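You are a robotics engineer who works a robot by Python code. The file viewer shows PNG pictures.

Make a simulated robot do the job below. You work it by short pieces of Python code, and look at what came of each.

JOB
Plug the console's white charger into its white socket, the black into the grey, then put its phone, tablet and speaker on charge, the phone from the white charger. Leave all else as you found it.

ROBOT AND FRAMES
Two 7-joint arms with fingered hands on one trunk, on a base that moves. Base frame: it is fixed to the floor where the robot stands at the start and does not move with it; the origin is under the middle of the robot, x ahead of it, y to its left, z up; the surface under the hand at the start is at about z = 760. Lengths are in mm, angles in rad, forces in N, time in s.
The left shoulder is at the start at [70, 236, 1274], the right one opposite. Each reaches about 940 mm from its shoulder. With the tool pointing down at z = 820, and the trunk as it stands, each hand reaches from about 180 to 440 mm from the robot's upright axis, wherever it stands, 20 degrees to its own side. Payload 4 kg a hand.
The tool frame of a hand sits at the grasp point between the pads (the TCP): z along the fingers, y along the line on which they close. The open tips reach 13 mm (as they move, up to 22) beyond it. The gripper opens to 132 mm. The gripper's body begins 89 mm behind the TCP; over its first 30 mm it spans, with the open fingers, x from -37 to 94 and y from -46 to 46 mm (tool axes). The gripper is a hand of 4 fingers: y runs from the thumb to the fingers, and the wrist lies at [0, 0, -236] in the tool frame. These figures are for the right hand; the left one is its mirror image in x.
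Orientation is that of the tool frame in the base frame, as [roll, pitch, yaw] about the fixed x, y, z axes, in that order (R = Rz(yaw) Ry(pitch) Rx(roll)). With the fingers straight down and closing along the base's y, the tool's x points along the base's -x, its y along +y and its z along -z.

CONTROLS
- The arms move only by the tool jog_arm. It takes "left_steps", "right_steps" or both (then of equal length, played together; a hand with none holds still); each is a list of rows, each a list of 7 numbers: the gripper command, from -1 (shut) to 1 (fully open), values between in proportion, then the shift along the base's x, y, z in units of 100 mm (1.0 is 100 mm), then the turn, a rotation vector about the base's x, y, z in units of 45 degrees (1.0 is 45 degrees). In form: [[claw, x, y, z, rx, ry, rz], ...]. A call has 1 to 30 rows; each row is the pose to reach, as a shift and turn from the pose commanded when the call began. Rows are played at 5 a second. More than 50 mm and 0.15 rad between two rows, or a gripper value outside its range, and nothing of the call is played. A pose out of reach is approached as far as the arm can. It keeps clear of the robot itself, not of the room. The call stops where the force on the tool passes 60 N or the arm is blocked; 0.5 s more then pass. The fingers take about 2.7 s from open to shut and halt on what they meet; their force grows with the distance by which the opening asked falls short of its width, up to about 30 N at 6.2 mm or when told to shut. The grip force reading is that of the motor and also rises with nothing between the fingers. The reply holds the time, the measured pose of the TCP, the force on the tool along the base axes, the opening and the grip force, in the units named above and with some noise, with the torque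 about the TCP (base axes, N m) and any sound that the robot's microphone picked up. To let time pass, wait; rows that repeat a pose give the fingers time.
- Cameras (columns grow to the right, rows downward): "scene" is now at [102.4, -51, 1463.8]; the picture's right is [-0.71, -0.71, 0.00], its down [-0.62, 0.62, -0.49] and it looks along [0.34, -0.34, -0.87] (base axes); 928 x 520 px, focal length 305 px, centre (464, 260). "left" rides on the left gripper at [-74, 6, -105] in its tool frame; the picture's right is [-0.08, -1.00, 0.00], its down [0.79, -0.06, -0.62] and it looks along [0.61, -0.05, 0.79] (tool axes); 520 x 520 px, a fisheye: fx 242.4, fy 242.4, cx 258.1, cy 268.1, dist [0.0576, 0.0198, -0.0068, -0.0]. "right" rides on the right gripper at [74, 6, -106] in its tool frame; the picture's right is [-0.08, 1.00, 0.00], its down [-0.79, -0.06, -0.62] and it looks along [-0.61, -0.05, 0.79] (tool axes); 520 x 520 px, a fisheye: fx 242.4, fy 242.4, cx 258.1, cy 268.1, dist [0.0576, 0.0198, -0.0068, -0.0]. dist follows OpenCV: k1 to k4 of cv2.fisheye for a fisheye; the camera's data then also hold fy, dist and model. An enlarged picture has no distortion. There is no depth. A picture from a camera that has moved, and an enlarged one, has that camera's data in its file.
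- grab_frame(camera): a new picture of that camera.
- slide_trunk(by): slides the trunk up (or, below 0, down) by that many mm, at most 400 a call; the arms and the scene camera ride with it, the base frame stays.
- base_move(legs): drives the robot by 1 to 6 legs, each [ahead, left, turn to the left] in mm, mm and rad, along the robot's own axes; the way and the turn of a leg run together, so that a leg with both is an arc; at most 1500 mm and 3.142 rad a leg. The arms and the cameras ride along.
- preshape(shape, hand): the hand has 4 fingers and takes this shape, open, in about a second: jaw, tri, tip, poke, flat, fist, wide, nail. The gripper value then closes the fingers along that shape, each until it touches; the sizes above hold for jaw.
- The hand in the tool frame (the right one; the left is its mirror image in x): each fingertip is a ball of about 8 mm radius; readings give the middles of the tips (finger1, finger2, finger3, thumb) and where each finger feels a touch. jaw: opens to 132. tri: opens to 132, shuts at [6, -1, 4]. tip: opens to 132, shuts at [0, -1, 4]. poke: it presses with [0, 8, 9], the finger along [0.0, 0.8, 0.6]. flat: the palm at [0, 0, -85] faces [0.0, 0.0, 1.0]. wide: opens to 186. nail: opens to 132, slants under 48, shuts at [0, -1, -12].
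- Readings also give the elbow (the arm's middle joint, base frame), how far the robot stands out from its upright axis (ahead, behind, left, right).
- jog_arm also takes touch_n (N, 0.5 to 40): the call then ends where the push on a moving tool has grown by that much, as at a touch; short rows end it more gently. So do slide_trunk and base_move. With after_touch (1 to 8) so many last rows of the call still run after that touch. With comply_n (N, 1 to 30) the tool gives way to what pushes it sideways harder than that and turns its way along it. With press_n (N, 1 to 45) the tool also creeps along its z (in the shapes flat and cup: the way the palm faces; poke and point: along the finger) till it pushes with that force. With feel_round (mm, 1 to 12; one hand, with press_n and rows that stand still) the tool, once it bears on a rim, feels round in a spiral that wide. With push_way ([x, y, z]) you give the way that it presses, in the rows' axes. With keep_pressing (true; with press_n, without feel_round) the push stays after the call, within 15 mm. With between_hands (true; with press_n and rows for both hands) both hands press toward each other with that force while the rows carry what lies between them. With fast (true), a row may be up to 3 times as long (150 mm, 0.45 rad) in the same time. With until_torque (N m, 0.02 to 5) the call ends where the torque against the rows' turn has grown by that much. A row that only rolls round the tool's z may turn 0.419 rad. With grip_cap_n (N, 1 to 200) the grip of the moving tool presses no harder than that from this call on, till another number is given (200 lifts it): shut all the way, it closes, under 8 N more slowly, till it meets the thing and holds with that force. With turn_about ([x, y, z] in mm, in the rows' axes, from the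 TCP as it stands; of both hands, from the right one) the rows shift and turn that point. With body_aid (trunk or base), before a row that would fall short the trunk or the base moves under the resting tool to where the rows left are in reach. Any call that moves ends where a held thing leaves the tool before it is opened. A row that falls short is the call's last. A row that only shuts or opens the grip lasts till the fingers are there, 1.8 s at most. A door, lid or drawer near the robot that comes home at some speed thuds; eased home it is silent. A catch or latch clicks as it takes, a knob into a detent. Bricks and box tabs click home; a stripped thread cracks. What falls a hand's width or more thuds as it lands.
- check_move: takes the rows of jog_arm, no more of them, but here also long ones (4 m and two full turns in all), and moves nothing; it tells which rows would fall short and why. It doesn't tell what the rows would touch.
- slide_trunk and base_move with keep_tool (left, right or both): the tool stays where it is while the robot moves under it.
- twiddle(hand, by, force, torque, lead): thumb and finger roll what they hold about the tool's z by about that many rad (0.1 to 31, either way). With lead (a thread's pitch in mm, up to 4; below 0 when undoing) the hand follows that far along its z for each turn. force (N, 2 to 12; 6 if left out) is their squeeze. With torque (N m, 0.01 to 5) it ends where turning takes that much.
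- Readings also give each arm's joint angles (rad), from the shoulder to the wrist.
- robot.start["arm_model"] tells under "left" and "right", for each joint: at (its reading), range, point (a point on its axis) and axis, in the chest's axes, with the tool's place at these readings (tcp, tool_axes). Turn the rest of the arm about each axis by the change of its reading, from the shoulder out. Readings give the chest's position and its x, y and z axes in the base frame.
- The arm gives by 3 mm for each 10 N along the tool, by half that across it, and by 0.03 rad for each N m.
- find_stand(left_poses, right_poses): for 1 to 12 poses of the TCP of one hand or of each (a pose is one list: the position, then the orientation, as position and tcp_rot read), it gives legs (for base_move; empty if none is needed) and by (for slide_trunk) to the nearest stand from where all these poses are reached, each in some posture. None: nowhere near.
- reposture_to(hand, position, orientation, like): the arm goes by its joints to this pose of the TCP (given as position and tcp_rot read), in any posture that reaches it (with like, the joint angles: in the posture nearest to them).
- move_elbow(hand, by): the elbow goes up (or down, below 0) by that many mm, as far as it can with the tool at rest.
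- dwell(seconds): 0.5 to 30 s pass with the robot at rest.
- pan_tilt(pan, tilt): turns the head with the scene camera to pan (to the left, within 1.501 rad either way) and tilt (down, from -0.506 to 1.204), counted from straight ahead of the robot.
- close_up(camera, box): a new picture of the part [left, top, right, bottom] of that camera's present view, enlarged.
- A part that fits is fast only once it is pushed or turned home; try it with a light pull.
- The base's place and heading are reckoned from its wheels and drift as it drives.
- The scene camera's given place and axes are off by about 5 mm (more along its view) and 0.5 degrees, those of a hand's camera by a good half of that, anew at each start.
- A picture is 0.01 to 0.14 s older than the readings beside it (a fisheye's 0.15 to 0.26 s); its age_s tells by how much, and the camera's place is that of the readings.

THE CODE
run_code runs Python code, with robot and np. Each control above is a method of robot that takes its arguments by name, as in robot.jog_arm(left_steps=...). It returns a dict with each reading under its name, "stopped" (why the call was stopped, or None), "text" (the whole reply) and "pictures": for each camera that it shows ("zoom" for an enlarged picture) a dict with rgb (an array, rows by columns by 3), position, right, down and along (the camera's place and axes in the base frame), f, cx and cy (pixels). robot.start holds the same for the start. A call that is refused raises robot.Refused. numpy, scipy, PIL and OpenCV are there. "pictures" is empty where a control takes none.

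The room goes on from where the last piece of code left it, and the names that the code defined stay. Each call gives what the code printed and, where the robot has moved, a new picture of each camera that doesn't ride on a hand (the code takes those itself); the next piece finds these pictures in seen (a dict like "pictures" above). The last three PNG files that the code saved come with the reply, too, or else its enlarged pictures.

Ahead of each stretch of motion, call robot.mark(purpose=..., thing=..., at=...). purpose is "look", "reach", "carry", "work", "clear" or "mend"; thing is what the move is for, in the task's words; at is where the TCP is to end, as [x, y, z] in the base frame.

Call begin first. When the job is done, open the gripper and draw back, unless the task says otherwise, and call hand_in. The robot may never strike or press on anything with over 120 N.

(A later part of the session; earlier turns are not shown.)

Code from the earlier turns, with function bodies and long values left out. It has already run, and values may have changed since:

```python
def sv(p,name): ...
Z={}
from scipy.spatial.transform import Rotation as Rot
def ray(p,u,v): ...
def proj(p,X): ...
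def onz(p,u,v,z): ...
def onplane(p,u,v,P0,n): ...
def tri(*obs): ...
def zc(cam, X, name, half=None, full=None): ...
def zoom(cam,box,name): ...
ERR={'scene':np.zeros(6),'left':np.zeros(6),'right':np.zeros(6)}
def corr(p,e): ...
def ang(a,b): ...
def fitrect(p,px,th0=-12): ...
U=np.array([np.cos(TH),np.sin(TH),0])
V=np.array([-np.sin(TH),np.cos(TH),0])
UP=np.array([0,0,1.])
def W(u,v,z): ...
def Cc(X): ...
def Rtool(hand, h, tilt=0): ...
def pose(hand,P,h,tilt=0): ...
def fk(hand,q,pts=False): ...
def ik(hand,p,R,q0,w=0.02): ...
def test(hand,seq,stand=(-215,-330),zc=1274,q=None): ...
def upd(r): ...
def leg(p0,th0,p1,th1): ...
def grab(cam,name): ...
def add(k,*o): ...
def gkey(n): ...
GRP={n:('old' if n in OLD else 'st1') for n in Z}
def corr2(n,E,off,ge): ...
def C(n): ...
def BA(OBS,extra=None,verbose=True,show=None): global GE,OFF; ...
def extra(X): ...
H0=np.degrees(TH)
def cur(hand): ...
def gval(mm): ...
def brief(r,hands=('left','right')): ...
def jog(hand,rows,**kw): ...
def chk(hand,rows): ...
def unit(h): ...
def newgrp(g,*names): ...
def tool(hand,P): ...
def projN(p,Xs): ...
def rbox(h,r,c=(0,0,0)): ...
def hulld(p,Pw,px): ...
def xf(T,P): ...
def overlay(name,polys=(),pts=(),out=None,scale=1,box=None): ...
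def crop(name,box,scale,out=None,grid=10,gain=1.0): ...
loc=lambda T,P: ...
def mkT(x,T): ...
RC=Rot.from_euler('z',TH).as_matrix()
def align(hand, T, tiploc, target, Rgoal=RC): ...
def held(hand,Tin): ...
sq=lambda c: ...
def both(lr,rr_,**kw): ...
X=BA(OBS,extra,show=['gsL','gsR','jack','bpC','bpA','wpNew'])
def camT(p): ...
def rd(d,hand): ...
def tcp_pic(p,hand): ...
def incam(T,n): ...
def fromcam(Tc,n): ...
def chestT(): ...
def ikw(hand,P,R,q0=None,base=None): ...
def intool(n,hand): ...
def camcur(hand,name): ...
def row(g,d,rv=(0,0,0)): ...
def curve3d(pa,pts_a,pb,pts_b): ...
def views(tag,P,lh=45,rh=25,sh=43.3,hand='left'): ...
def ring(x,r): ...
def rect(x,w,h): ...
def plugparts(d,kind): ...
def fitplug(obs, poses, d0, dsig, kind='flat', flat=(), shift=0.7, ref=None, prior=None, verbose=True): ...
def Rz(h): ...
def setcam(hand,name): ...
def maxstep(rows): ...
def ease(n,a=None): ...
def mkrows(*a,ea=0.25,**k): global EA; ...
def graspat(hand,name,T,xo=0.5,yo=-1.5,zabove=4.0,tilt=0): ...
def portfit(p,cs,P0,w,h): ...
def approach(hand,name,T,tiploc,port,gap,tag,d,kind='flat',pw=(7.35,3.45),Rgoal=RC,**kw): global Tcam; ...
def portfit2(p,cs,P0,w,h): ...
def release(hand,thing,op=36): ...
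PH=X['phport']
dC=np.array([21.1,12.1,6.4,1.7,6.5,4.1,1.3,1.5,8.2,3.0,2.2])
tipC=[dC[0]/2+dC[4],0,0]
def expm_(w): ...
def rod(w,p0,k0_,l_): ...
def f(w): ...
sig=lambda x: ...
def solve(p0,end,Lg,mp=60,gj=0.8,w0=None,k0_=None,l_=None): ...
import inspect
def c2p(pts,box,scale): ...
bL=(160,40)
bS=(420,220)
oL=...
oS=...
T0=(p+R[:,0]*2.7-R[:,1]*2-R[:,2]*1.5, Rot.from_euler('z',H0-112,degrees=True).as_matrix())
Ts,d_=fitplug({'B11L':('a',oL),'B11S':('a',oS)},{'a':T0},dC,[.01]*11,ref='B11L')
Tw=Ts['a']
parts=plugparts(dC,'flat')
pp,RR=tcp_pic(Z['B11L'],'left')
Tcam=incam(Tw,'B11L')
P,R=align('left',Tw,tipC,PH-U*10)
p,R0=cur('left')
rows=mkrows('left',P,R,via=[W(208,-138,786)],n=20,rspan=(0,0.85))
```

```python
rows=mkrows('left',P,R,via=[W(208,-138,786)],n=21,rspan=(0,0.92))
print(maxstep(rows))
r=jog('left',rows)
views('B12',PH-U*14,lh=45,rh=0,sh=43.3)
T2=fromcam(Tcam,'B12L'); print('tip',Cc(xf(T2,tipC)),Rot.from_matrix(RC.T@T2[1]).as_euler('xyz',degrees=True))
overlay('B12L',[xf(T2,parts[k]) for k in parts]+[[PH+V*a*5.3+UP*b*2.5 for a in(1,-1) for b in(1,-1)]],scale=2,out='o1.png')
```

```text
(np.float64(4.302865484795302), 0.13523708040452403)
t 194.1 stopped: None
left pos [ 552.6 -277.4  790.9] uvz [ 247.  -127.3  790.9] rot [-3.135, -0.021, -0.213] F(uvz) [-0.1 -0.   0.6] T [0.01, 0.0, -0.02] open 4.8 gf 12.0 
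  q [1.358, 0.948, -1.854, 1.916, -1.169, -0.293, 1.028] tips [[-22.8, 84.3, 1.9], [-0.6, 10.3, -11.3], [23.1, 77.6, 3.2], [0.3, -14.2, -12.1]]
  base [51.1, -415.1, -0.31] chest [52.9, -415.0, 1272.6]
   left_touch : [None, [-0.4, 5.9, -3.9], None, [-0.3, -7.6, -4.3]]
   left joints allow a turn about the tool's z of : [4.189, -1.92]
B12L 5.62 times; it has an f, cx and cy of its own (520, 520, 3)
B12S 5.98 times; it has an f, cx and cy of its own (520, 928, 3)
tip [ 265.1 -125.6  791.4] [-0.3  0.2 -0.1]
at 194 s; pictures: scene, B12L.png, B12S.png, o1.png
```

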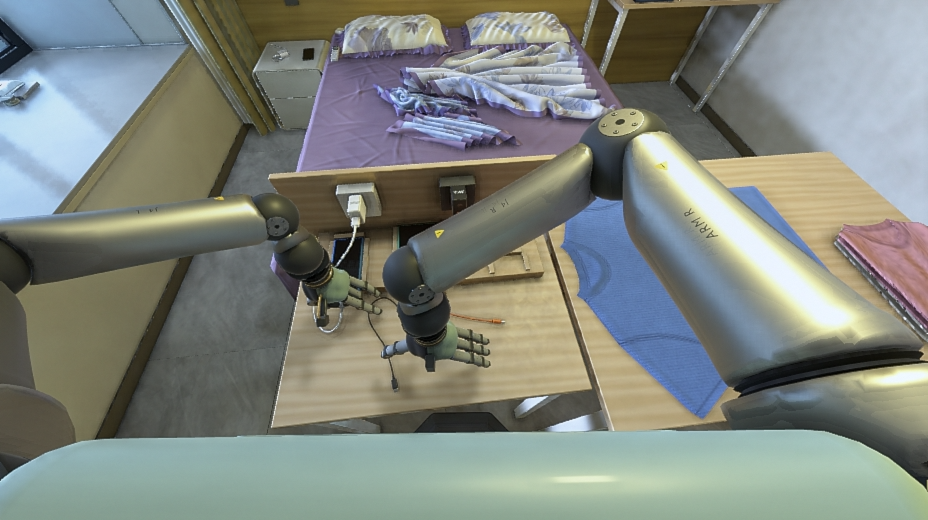

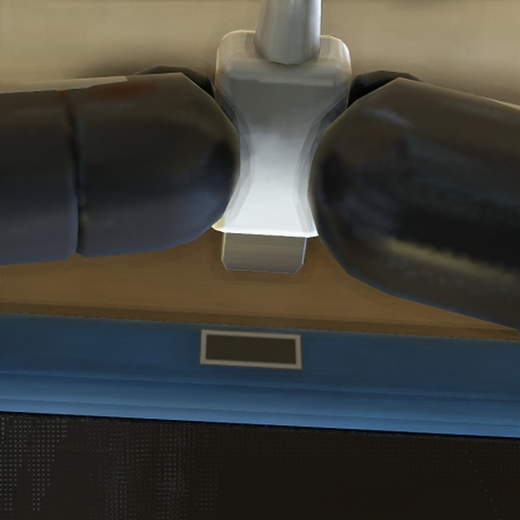

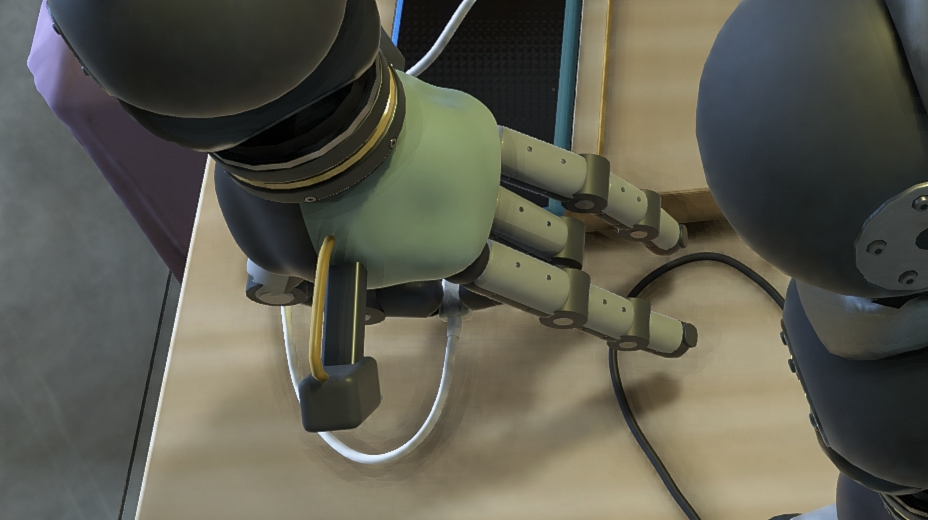

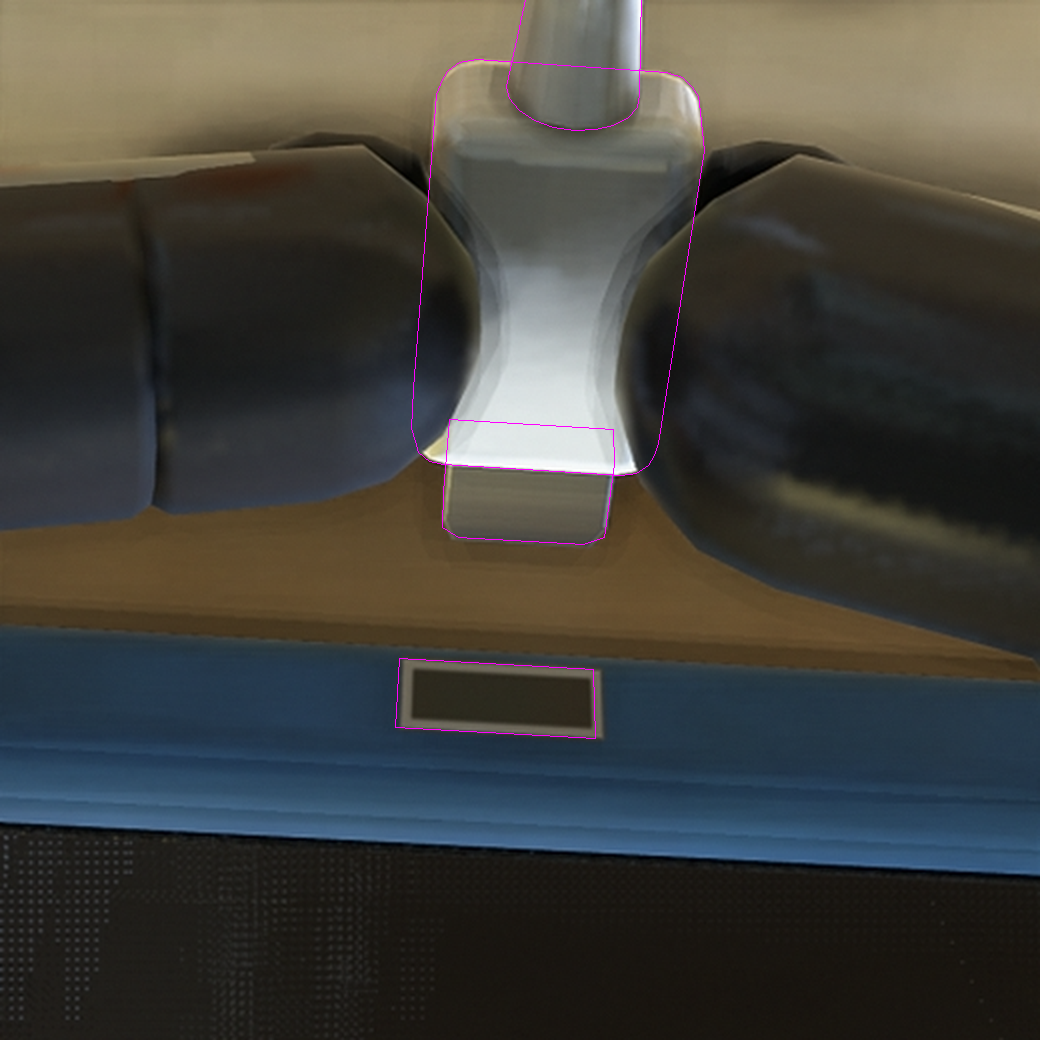

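```python
pic=C('B12Lf')
overlay('B12Lf',[[W(283,-165,787),W(283,-260,787),W(283.01,-260,787.01)],[W(283,-165,756.5),W(283,-260,756.5),W(283.01,-260,756.51)]],pts=[PH],scale=2,out='o1.png')
zc('left',W(280,-190,787),'B12L2',half=70,full=corr(Z['B12Lf'],ERR['left'])); GRP['B12L2']='gB12'
overlay('B12L2',[[W(283,-165,787),W(283,-260,787),W(283.01,-260,787.01)]],scale=2,out='o2.png')
px={(-1,-1):None}
P_=C('B12L')
cs={(-1,-1):(401/2-.5,659/2-.5),(1,-1):(602/2-.5,670/2-.5),(1,1):(603/2-.5,738/2-.5),(-1,1):(399/2-.5,727/2-.5)}
PH2=portfit2(P_,cs,PH,5.4,2.5)
```

```text
B12L2 2.94 times; it has an f, cx and cy of its own (520, 520, 3)
port [ 276.2 -125.7  792.4] [ 0.5 -0.4 -0.5 -0.2  0.1  0.4 -0.1  0.2 -0.2  0.1  0.2]
at 194 s; pictures: o1.png, B12L2.png, o2.png
```

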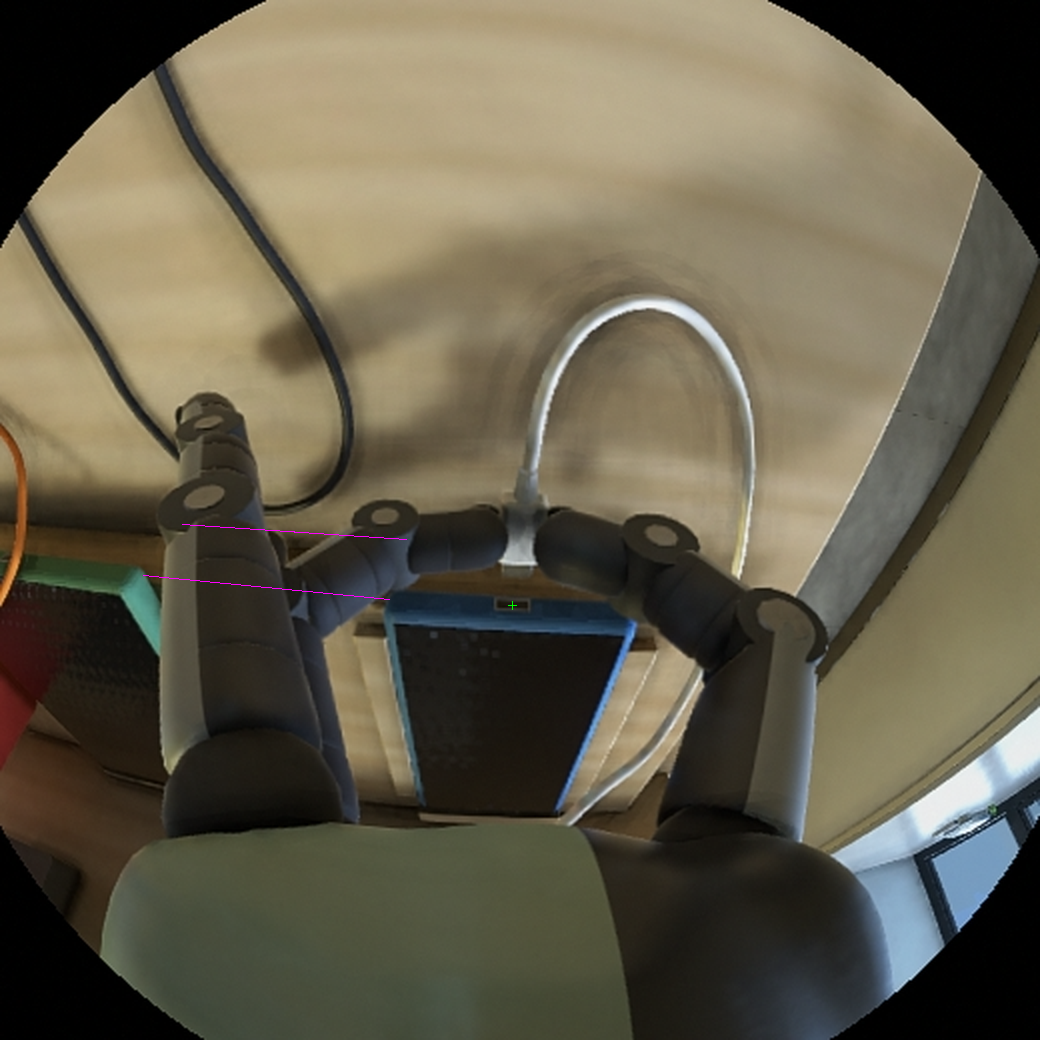

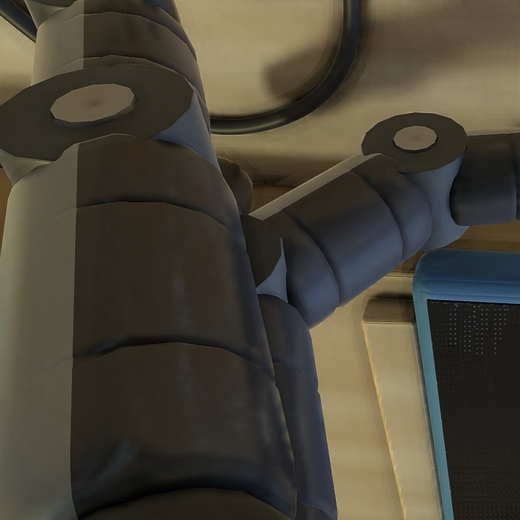

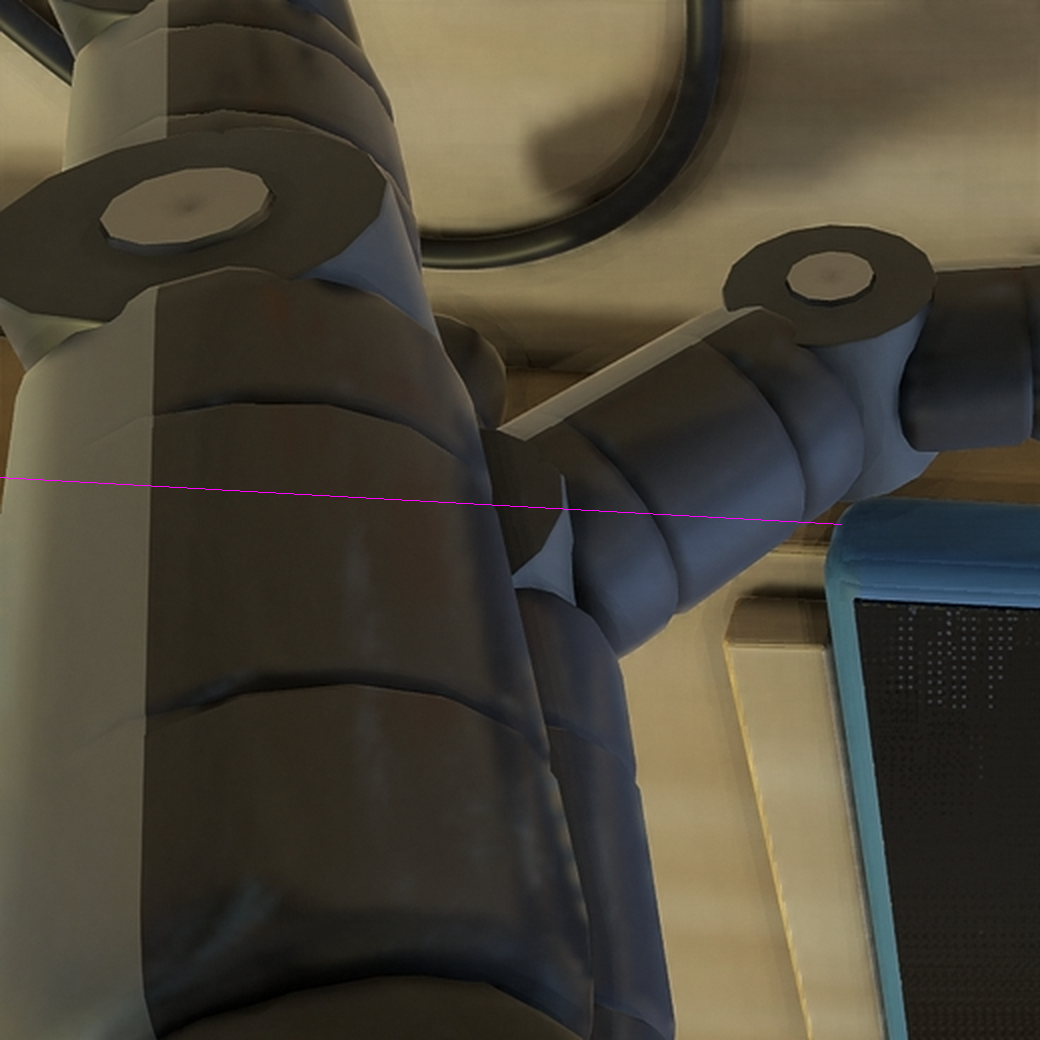

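```python
crop('B12L2',(330,230,450,340),8,out='c1.png',grid=10,gain=1.5)
crop('B12L2',(220,140,340,230),8,out='c2.png',grid=10,gain=2.5)
P_=C('B12L2')
for px in [(395,272),(380,271)]: print('top',Cc(onz(P_,px,787.5)))
for px in [(275,186)]: print('bot',Cc(onz(P_,px,757)))
print(X.keys())
```

```text
Traceback (most recent call last):
  File "code122", line 4, in <module>
    for px in [(395,272),(380,271)]: print('top',Cc(onz(P_,px,787.5)))
                                                    ~~~^^^^^^^^^^^^^
TypeError: onz() missing 1 required positional argument: 'z'
at 194 s; pictures: c1.png, c2.png
```

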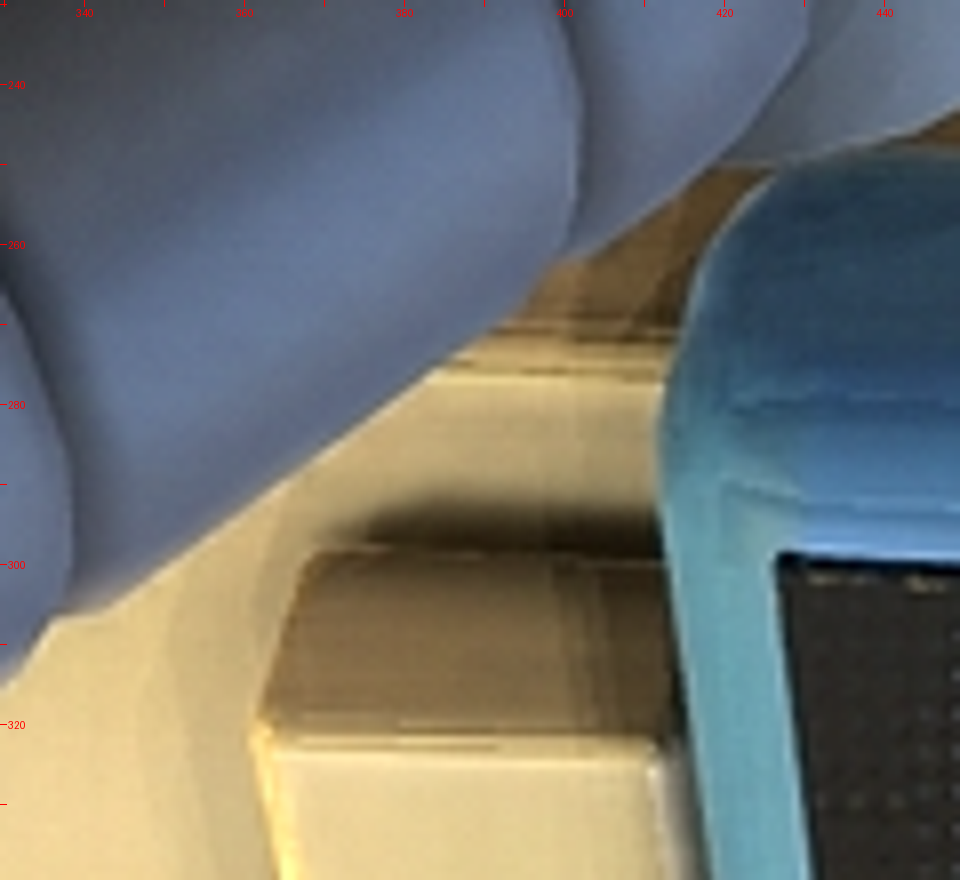

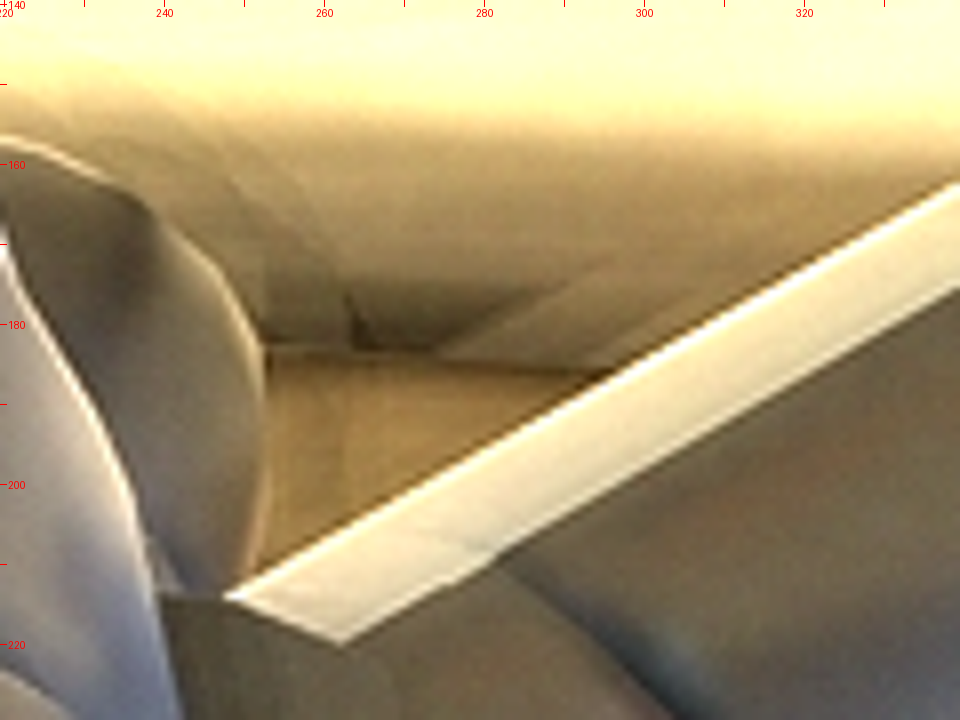

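```python
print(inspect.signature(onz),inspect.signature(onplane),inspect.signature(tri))
print('top',Cc(onz(P_,400,273,787.5)))
print('bot',Cc(onz(P_,275,184.5,757)))
print('rail',Cc(onz(P_,369,297,787.5)))
print({k:Cc(v).round(1).tolist() for k,v in X.items()})
```

```text
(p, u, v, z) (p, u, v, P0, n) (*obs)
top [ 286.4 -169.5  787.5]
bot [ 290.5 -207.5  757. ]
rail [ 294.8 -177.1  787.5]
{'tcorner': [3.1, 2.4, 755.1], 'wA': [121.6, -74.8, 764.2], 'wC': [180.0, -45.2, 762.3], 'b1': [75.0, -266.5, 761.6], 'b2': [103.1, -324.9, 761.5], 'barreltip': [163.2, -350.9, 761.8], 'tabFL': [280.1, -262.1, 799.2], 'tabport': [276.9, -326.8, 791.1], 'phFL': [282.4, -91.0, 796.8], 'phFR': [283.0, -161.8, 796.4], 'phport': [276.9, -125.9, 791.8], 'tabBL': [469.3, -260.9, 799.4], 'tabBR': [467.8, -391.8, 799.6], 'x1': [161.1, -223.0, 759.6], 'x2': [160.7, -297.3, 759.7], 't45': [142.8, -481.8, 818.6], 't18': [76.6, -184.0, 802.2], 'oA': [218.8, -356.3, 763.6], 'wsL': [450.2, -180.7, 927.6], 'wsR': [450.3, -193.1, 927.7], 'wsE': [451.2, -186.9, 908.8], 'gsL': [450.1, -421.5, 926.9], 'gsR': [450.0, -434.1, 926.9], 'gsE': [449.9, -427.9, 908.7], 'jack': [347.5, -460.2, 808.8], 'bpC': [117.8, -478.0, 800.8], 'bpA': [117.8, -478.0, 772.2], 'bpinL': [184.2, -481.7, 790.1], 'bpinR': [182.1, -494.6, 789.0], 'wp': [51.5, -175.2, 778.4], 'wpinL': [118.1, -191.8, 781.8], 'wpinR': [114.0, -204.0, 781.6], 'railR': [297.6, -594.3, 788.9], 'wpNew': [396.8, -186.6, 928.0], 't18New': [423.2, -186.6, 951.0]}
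at 194 s; pictures: none, as the robot has not moved
```

```python
GRP['B11Lf2']='gB11'
crop('B11Lf2',(385,60,485,360),4,out='c1.png',grid=10,gain=1.4)
crop('B11Lf2',(400,155,450,205),16,out='c2.png',grid=5,gain=1.4)
for n in('B11Lf2','B12Lf'): print(n,Cc(C(n)['position']),proj(C(n),PH),proj(C(n),W(280.3,-125.7,788.3)))
zoom('scene',[345,265,420,310],'B12S2'); GRP['B12S2']='gB12'
```

```text
B11Lf2 [216.6 -83.9 880.7] [427.2 179.1] [429.4 174.6]
B12Lf [ 168.9 -133.6  892.4] [255.8 302.3] [255.8 302. ]
B12S2 11.56 times; it has an f, cx and cy of its own (520, 928, 3)
at 194 s; pictures: c1.png, c2.png, B12S2.png
```

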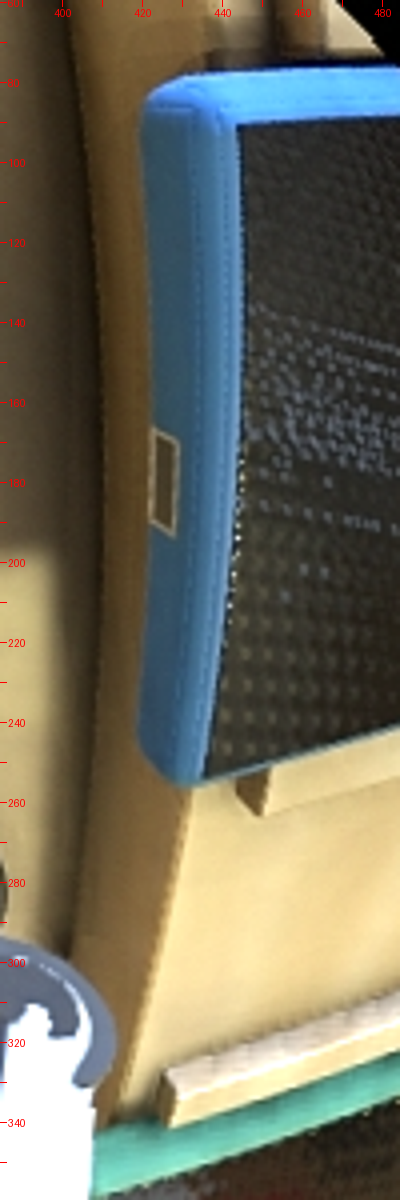

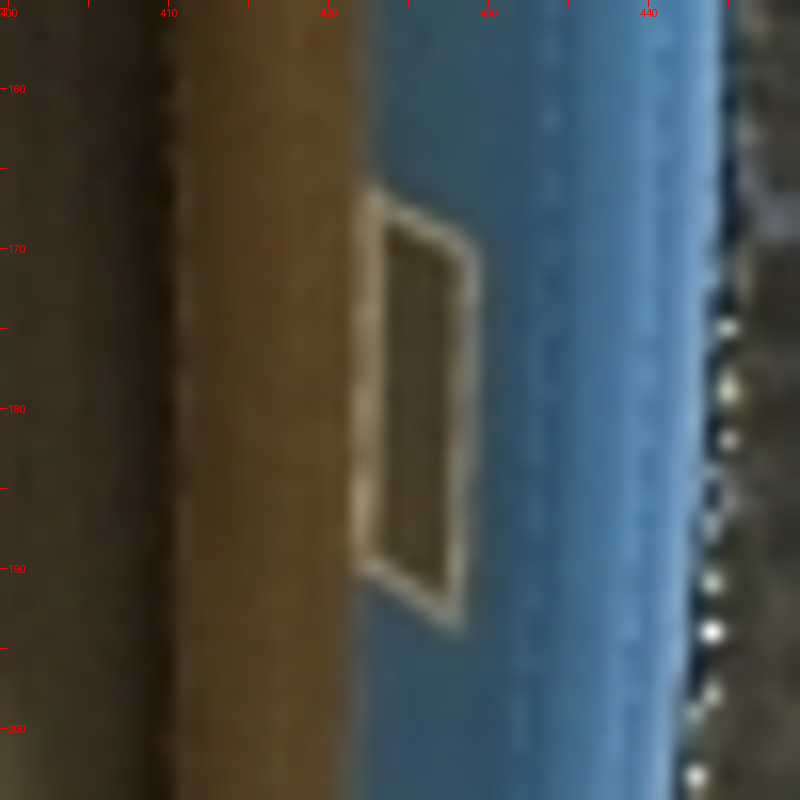

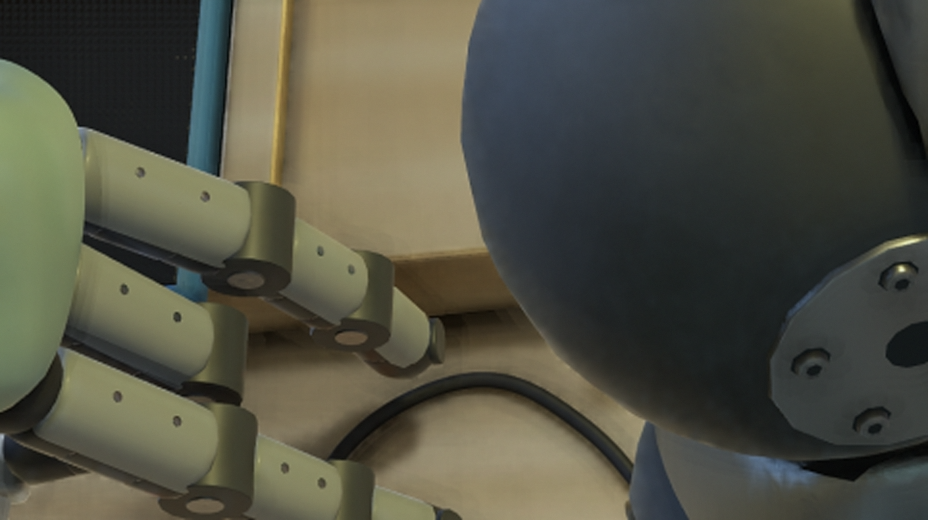

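```python
P1=C('B11Lf2')
print('bot',Cc(onz(P1,410.5,180,757)),Cc(onz(P1,409.5,155,757)),Cc(onz(P1,407,260,757)))
for z in(787.5,783.6): print('top',Cc(onz(P1,432.3,262,z)),Cc(onz(P1,423.7,300,z)),'rail',Cc(onz(P1,443.5,257,z)))
for z in(794,792,790,788): print('port',Cc(onz(P1,425.6,180,z)),Cc(onz(C('B12L'),250.1,348.8,z)))
# black cord bight, for v registration
crop('B11Lf2',(320,240,400,320),10,out='c1.png',grid=5,gain=1.2)
for z in (797,795): print('screen corner',Cc(onz(P1,434.7,253.7,z)),Cc(onz(P_,426.5,298.5,z)))
```

```text
bot [ 289.  -140.8  757. ] [ 288.6 -126.1  757. ] [ 289.1 -199.6  757. ]
top [ 288.  -177.5  787.5] [ 287.4 -208.6  787.5] rail [ 295.3 -176.   787.5]
top [ 291.  -181.4  783.6] [ 290.3 -213.8  783.6] rail [ 298.6 -179.9  783.6]
port [ 274.6 -125.1  794. ] [ 274.6 -125.8  794. ]
port [ 275.9 -126.1  792. ] [ 276.7 -125.7  792. ]
port [ 277.2 -127.1  790. ] [ 278.8 -125.5  790. ]
port [ 278.6 -128.   788. ] [ 281.  -125.4  788. ]
screen corner [ 281.3 -162.9  797. ] [ 282.9 -161.7  797. ]
screen corner [ 282.9 -164.8  795. ] [ 285.3 -162.2  795. ]
at 194 s; pictures: c1.png
```

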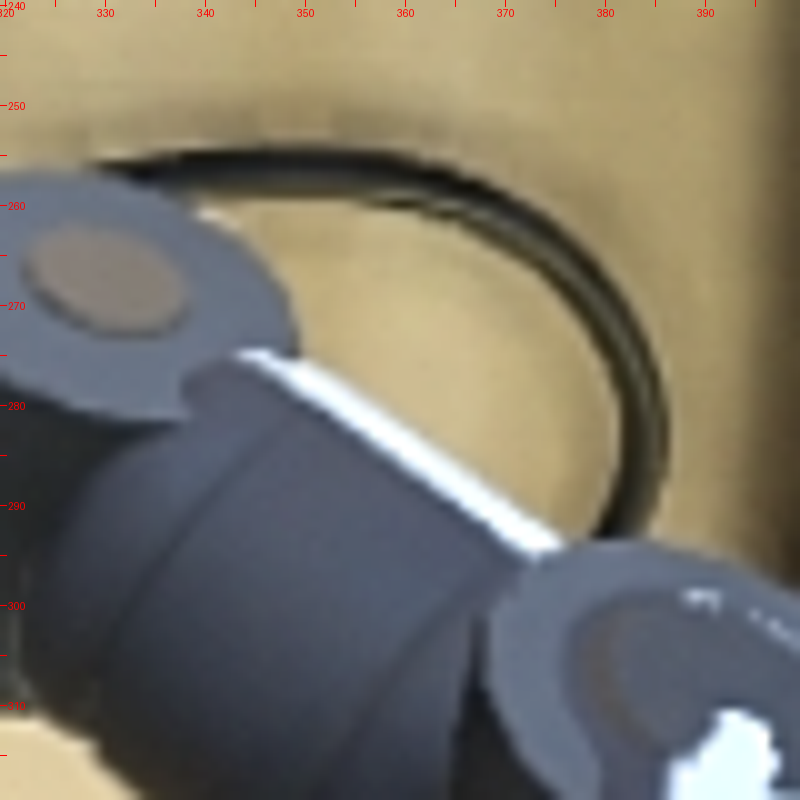

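```python
def movetip(hand,tip_now,d,yaw=0,pitch=0,roll=0,n=3,g=-1):
    # rows that shift a held tip by d and turn the hand about that tip (deg about UP, V, U)
    p,_=cur(hand); rv=np.radians(yaw*UP+pitch*V+roll*U); rows=[]
    for s in np.linspace(0,1,n+1)[1:]:
        Rm=Rot.from_rotvec(rv*s).as_matrix(); rows.append(row(g,tip_now+np.array(d)*s+Rm@(p-tip_now)-p,rv*s))
    return rows
setcam('left','B12L'); tip=xf(T2,tipC); PH3=W(277.2,-125.6,791.5)
d=PH3-U*3.5-tip; print(d@U,d@V,d@UP)
robot.mark(purpose='work',thing="white cable's USB-C plug into the phone",at=list(map(float,PH3-U*13.5)))
r=jog('left',movetip('left',tip,d,yaw=-3.3,n=3))
r=jog('left',[row(-1,[0,0,0])]*4,press_n=3,push_way=list(map(float,U)))
views('B13',PH-U*8,lh=45,rh=0,sh=43.3)
T2=fromcam(Tcam,'B13L'); print('tip',Cc(xf(T2,tipC)),Rot.from_matrix(RC.T@T2[1]).as_euler('xyz',degrees=True))
overlay('B13L',[xf(T2,parts[k]) for k in parts]+[[PH3+V*a*5.4+UP*b*2.5 for a in(1,-1) for b in(1,-1)]],scale=2,out='o1.png')
```

```text
8.569425711189997 -0.028452505891368312 0.05393023710428224
t 195.0 stopped: None
left pos [ 561.7 -277.6  790.1] uvz [ 255.9 -125.6  790.1] rot [-3.134, -0.021, -0.265] F(uvz) [-0.4 -0.3  0.5] T [0.01, 0.03, -0.01] open 4.8 gf 11.7 
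  q [1.365, 0.937, -1.852, 1.888, -1.171, -0.276, 0.958] tips [[-22.8, 84.3, 1.9], [-0.6, 10.3, -11.3], [23.1, 77.6, 3.2], [0.3, -14.2, -12.1]]
  base [51.1, -415.1, -0.31] chest [53.0, -415.1, 1272.6]
   left_touch : [None, [-0.3, 4.9, -3.7], None, [-0.7, -8.0, -4.6]]
   left joints allow a turn about the tool's z of : [4.014, -2.094]
t 196.0 stopped: None
left pos [ 564.7 -278.5  791.2] uvz [ 259.  -125.9  791.2] rot [-3.134, -0.021, -0.265] F(uvz) [-1.8 -0.4  0.7] T [0.01, 0.0, 0.01] open 4.8 gf 11.8 
  q [1.365, 0.932, -1.85, 1.876, -1.169, -0.271, 0.953] tips [[-22.8, 84.3, 1.9], [-0.6, 10.3, -11.3], [23.1, 77.6, 3.2], [0.3, -14.2, -12.1]]
  base [51.0, -415.1, -0.31] chest [52.5, -415.0, 1272.6]
   left_mean force : [-0.95, -0.08, -0.09]
   left_touch : [None, [-0.3, 5.0, -4.0], None, [-0.1, -7.4, -4.6]]
   right_mean force : [0.19, 0.19, -0.38]
   left joints allow a turn about the tool's z of : [4.014, -2.094]
B13L 5.64 times; it has an f, cx and cy of its own (520, 520, 3)
B13S 5.99 times; it has an f, cx and cy of its own (520, 928, 3)
tip [ 275.9 -125.2  791.9] [-0.2  0.5 -3.2]
at 196 s; pictures: scene, B13L.png, B13S.png, o1.png
```

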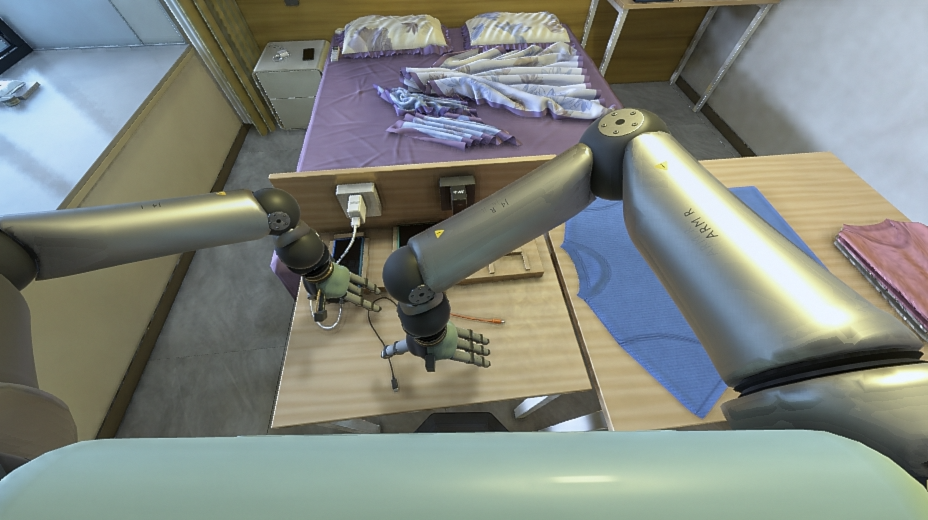

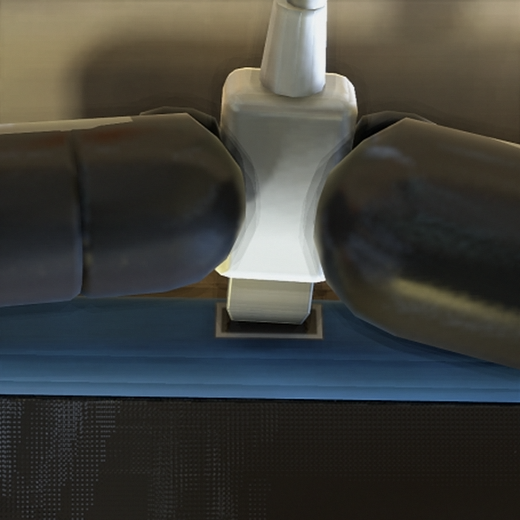

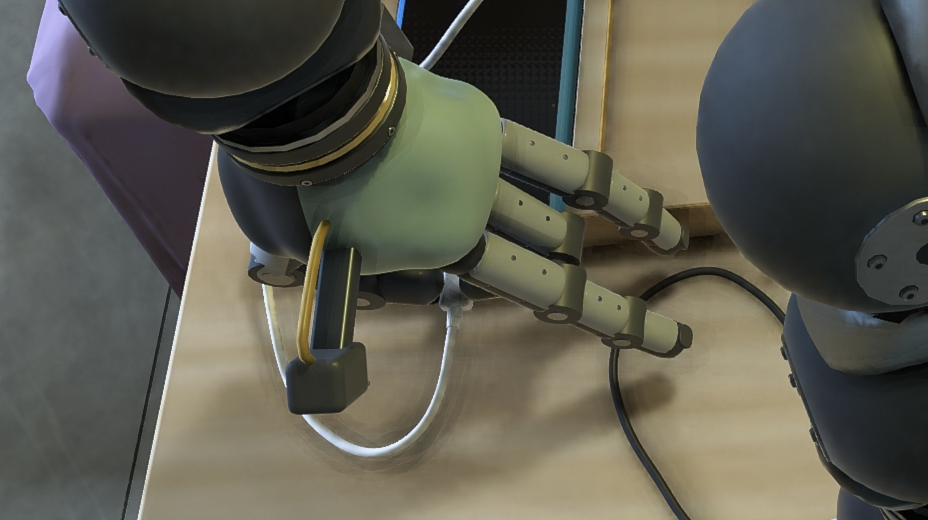

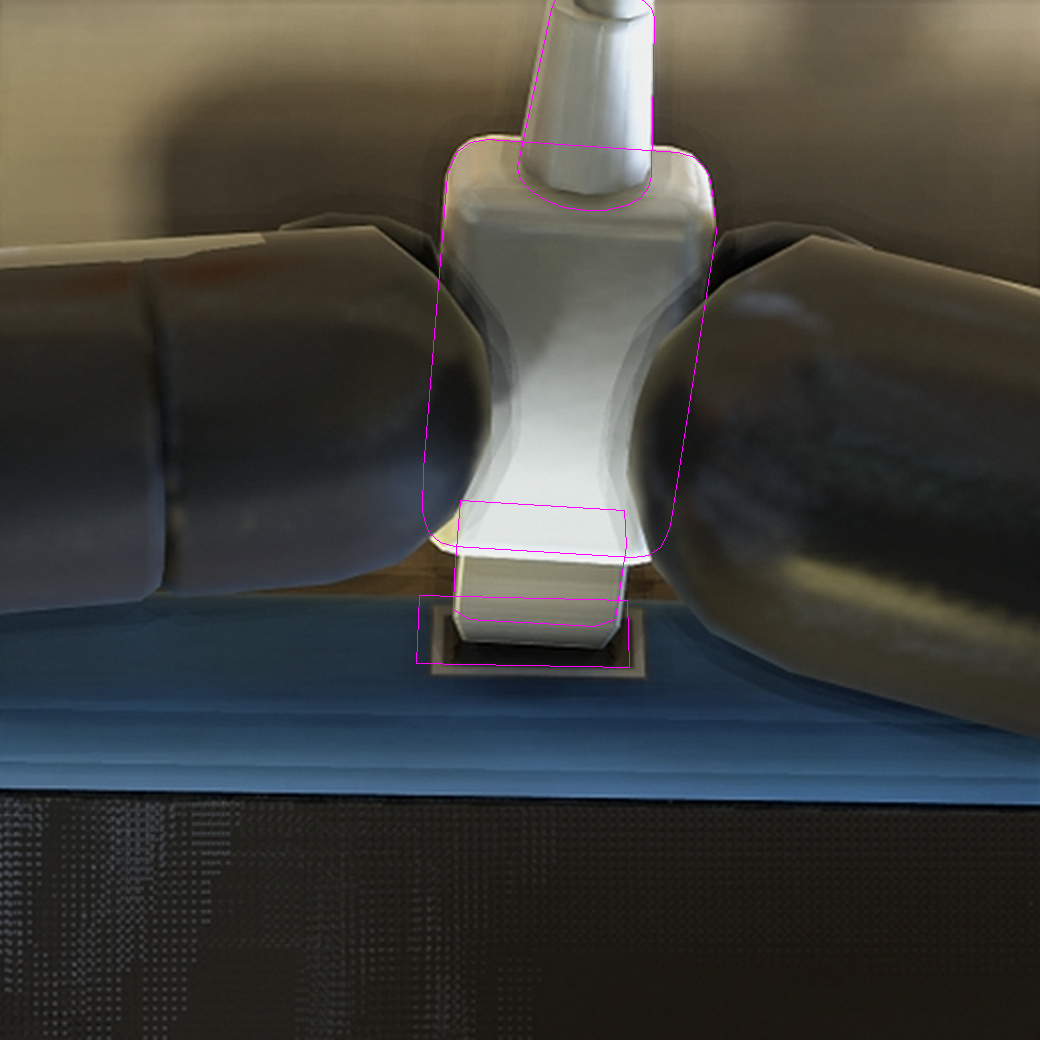

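```python
oL={'B':c2p([(490,135),(458,145),(445,180),(440,250),(680,147),(708,165),(717,230),(708,295),(447,553),(540,560),(630,566)],(0,0),2),
    'M':c2p([(458,570),(453,615),(463,641),(535,645),(605,648),(622,622),(628,575)],(0,0),2),
    'S':c2p([(552,5),(535,80),(520,165),(656,15),(654,100),(652,170)],(0,0),2)}
cen=T2[0].copy()
Ts,d_=fitplug({'B13L':('a',oL)},{'a':T2},dC,[.01]*11,ref='B13L',prior=lambda Ts:(Ts['a'][0]-cen)/0.7)
T3=Ts['a']
cs={(-1,-1):(433/2-.5,605/2-.5),(1,-1):(646/2-.5,608/2-.5),(1,1):(646/2-.5,677/2-.5),(-1,1):(431/2-.5,675/2-.5)}
PH4=portfit2(C('B13L'),cs,PH3,5.4,2.5)
overlay('B13L',[xf(T3,parts[k]) for k in parts]+[[PH4+V*a*5.4+UP*b*2.5 for a in(1,-1) for b in(1,-1)]],scale=2,out='o1.png')
```

```text
dims [21.1 12.1  6.4  1.7  6.5  4.1  1.3  1.5  8.2  3.   2.2]
shifts {('left', 'gB13'): [-0.0, 0.0, 0.0]}
{'B13LB': [-0.5, 0.7, 1.1, 0.9, -0.6, 0.2, 0.1, 0.2, -1.4, -1.3, -0.5], 'B13LM': [-0.8, 0.6, 1.6, -0.3, 1.5, 0.4, 0.3], 'B13LS': [-0.8, -0.1, 1.1, 0.6, 0.2, 0.2]}
a [ 258.6 -124.2  792.5] rpy [-1.2 -4.8 -3.2] tip [ 275.5 -125.1  793.9] sd [0.3 0.1 0.4] [1.3 0.6 0.2]
port [ 276.2 -124.8  793.2] [ 0.3 -0.1 -1.   0.5  0.7  0.4  0.  -0.7 -0.3  0.4  0.7]
at 196 s; pictures: o1.png
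```

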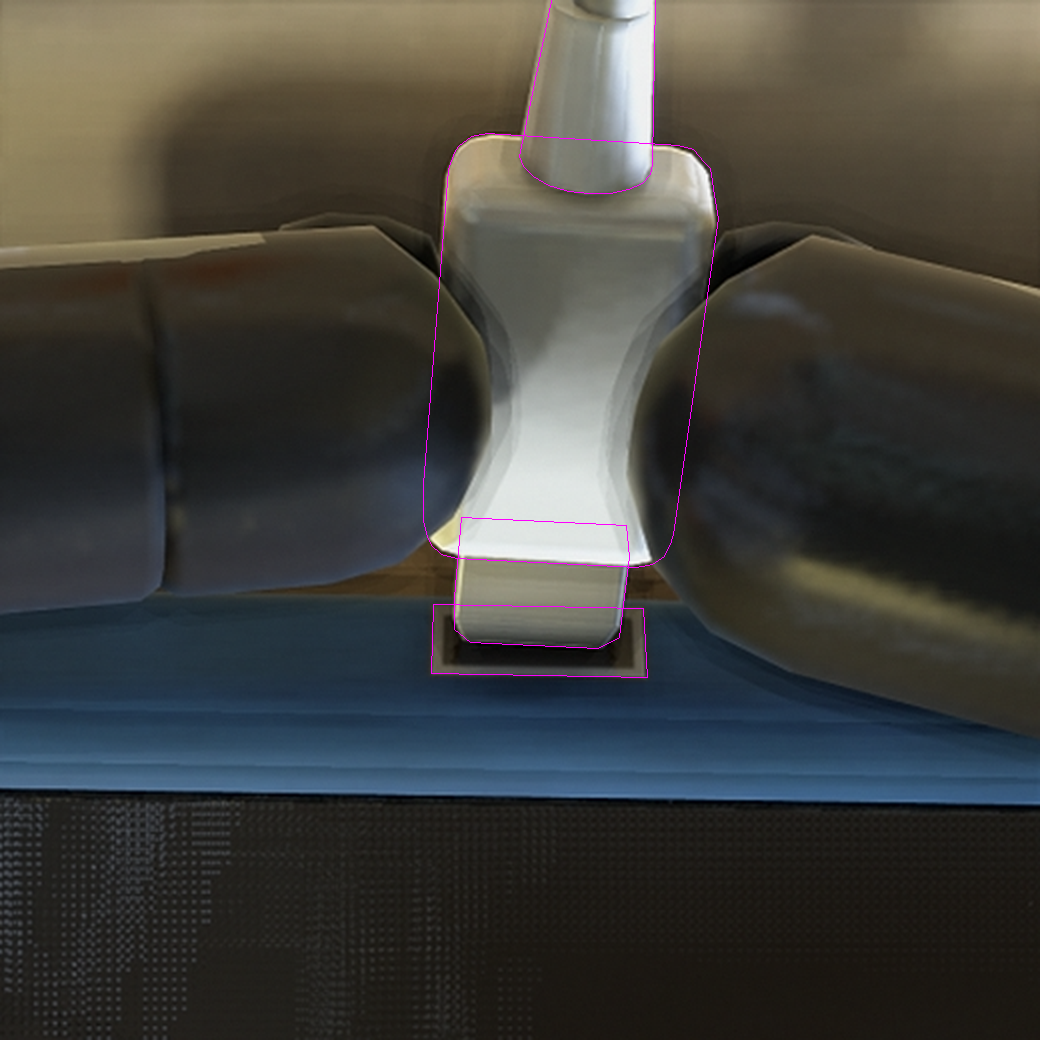

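```python
r=jog('left',[row(-1,UP*1.5)]*5,press_n=6,push_way=list(map(float,U)))
views('B14',PH-U*8,lh=45,rh=0,sh=0)
T2=fromcam(Tcam,'B14L'); print('tip',Cc(xf(T2,tipC)),Rot.from_matrix(RC.T@T2[1]).as_euler('xyz',degrees=True))
overlay('B14L',[xf(T2,parts[k]) for k in parts],scale=2,out='o1.png')
```

```text
t 197.2 stopped: None
left pos [ 565.9 -278.4  792.6] uvz [ 260.2 -125.5  792.6] rot [-3.135, -0.018, -0.263] F(uvz) [-4.2  0.7 -0.6] T [0.0, -0.02, 0.0] open 4.8 gf 11.8 
  q [1.368, 0.929, -1.848, 1.869, -1.176, -0.264, 0.953] tips [[-22.8, 84.3, 1.9], [-0.6, 10.3, -11.3], [23.1, 77.6, 3.2], [0.3, -14.2, -12.1]]
  base [51.0, -415.1, -0.31] chest [52.8, -412.7, 1272.0]
   left_mean force : [-3.89, 1.17, -0.75]
   left_touch : [None, [-0.4, 5.7, -5.1], None, [-0.1, -7.8, -3.2]]
   right_mean force : [0.26, 0.15, 0.18]
   left joints allow a turn about the tool's z of : [4.014, -2.094]
B14L 5.66 times; it has an f, cx and cy of its own (520, 520, 3)
tip [ 279.  -125.4  792.4] [-0.1  0.5 -3.2]
at 197 s; pictures: scene, B14L.png, o1.png
```

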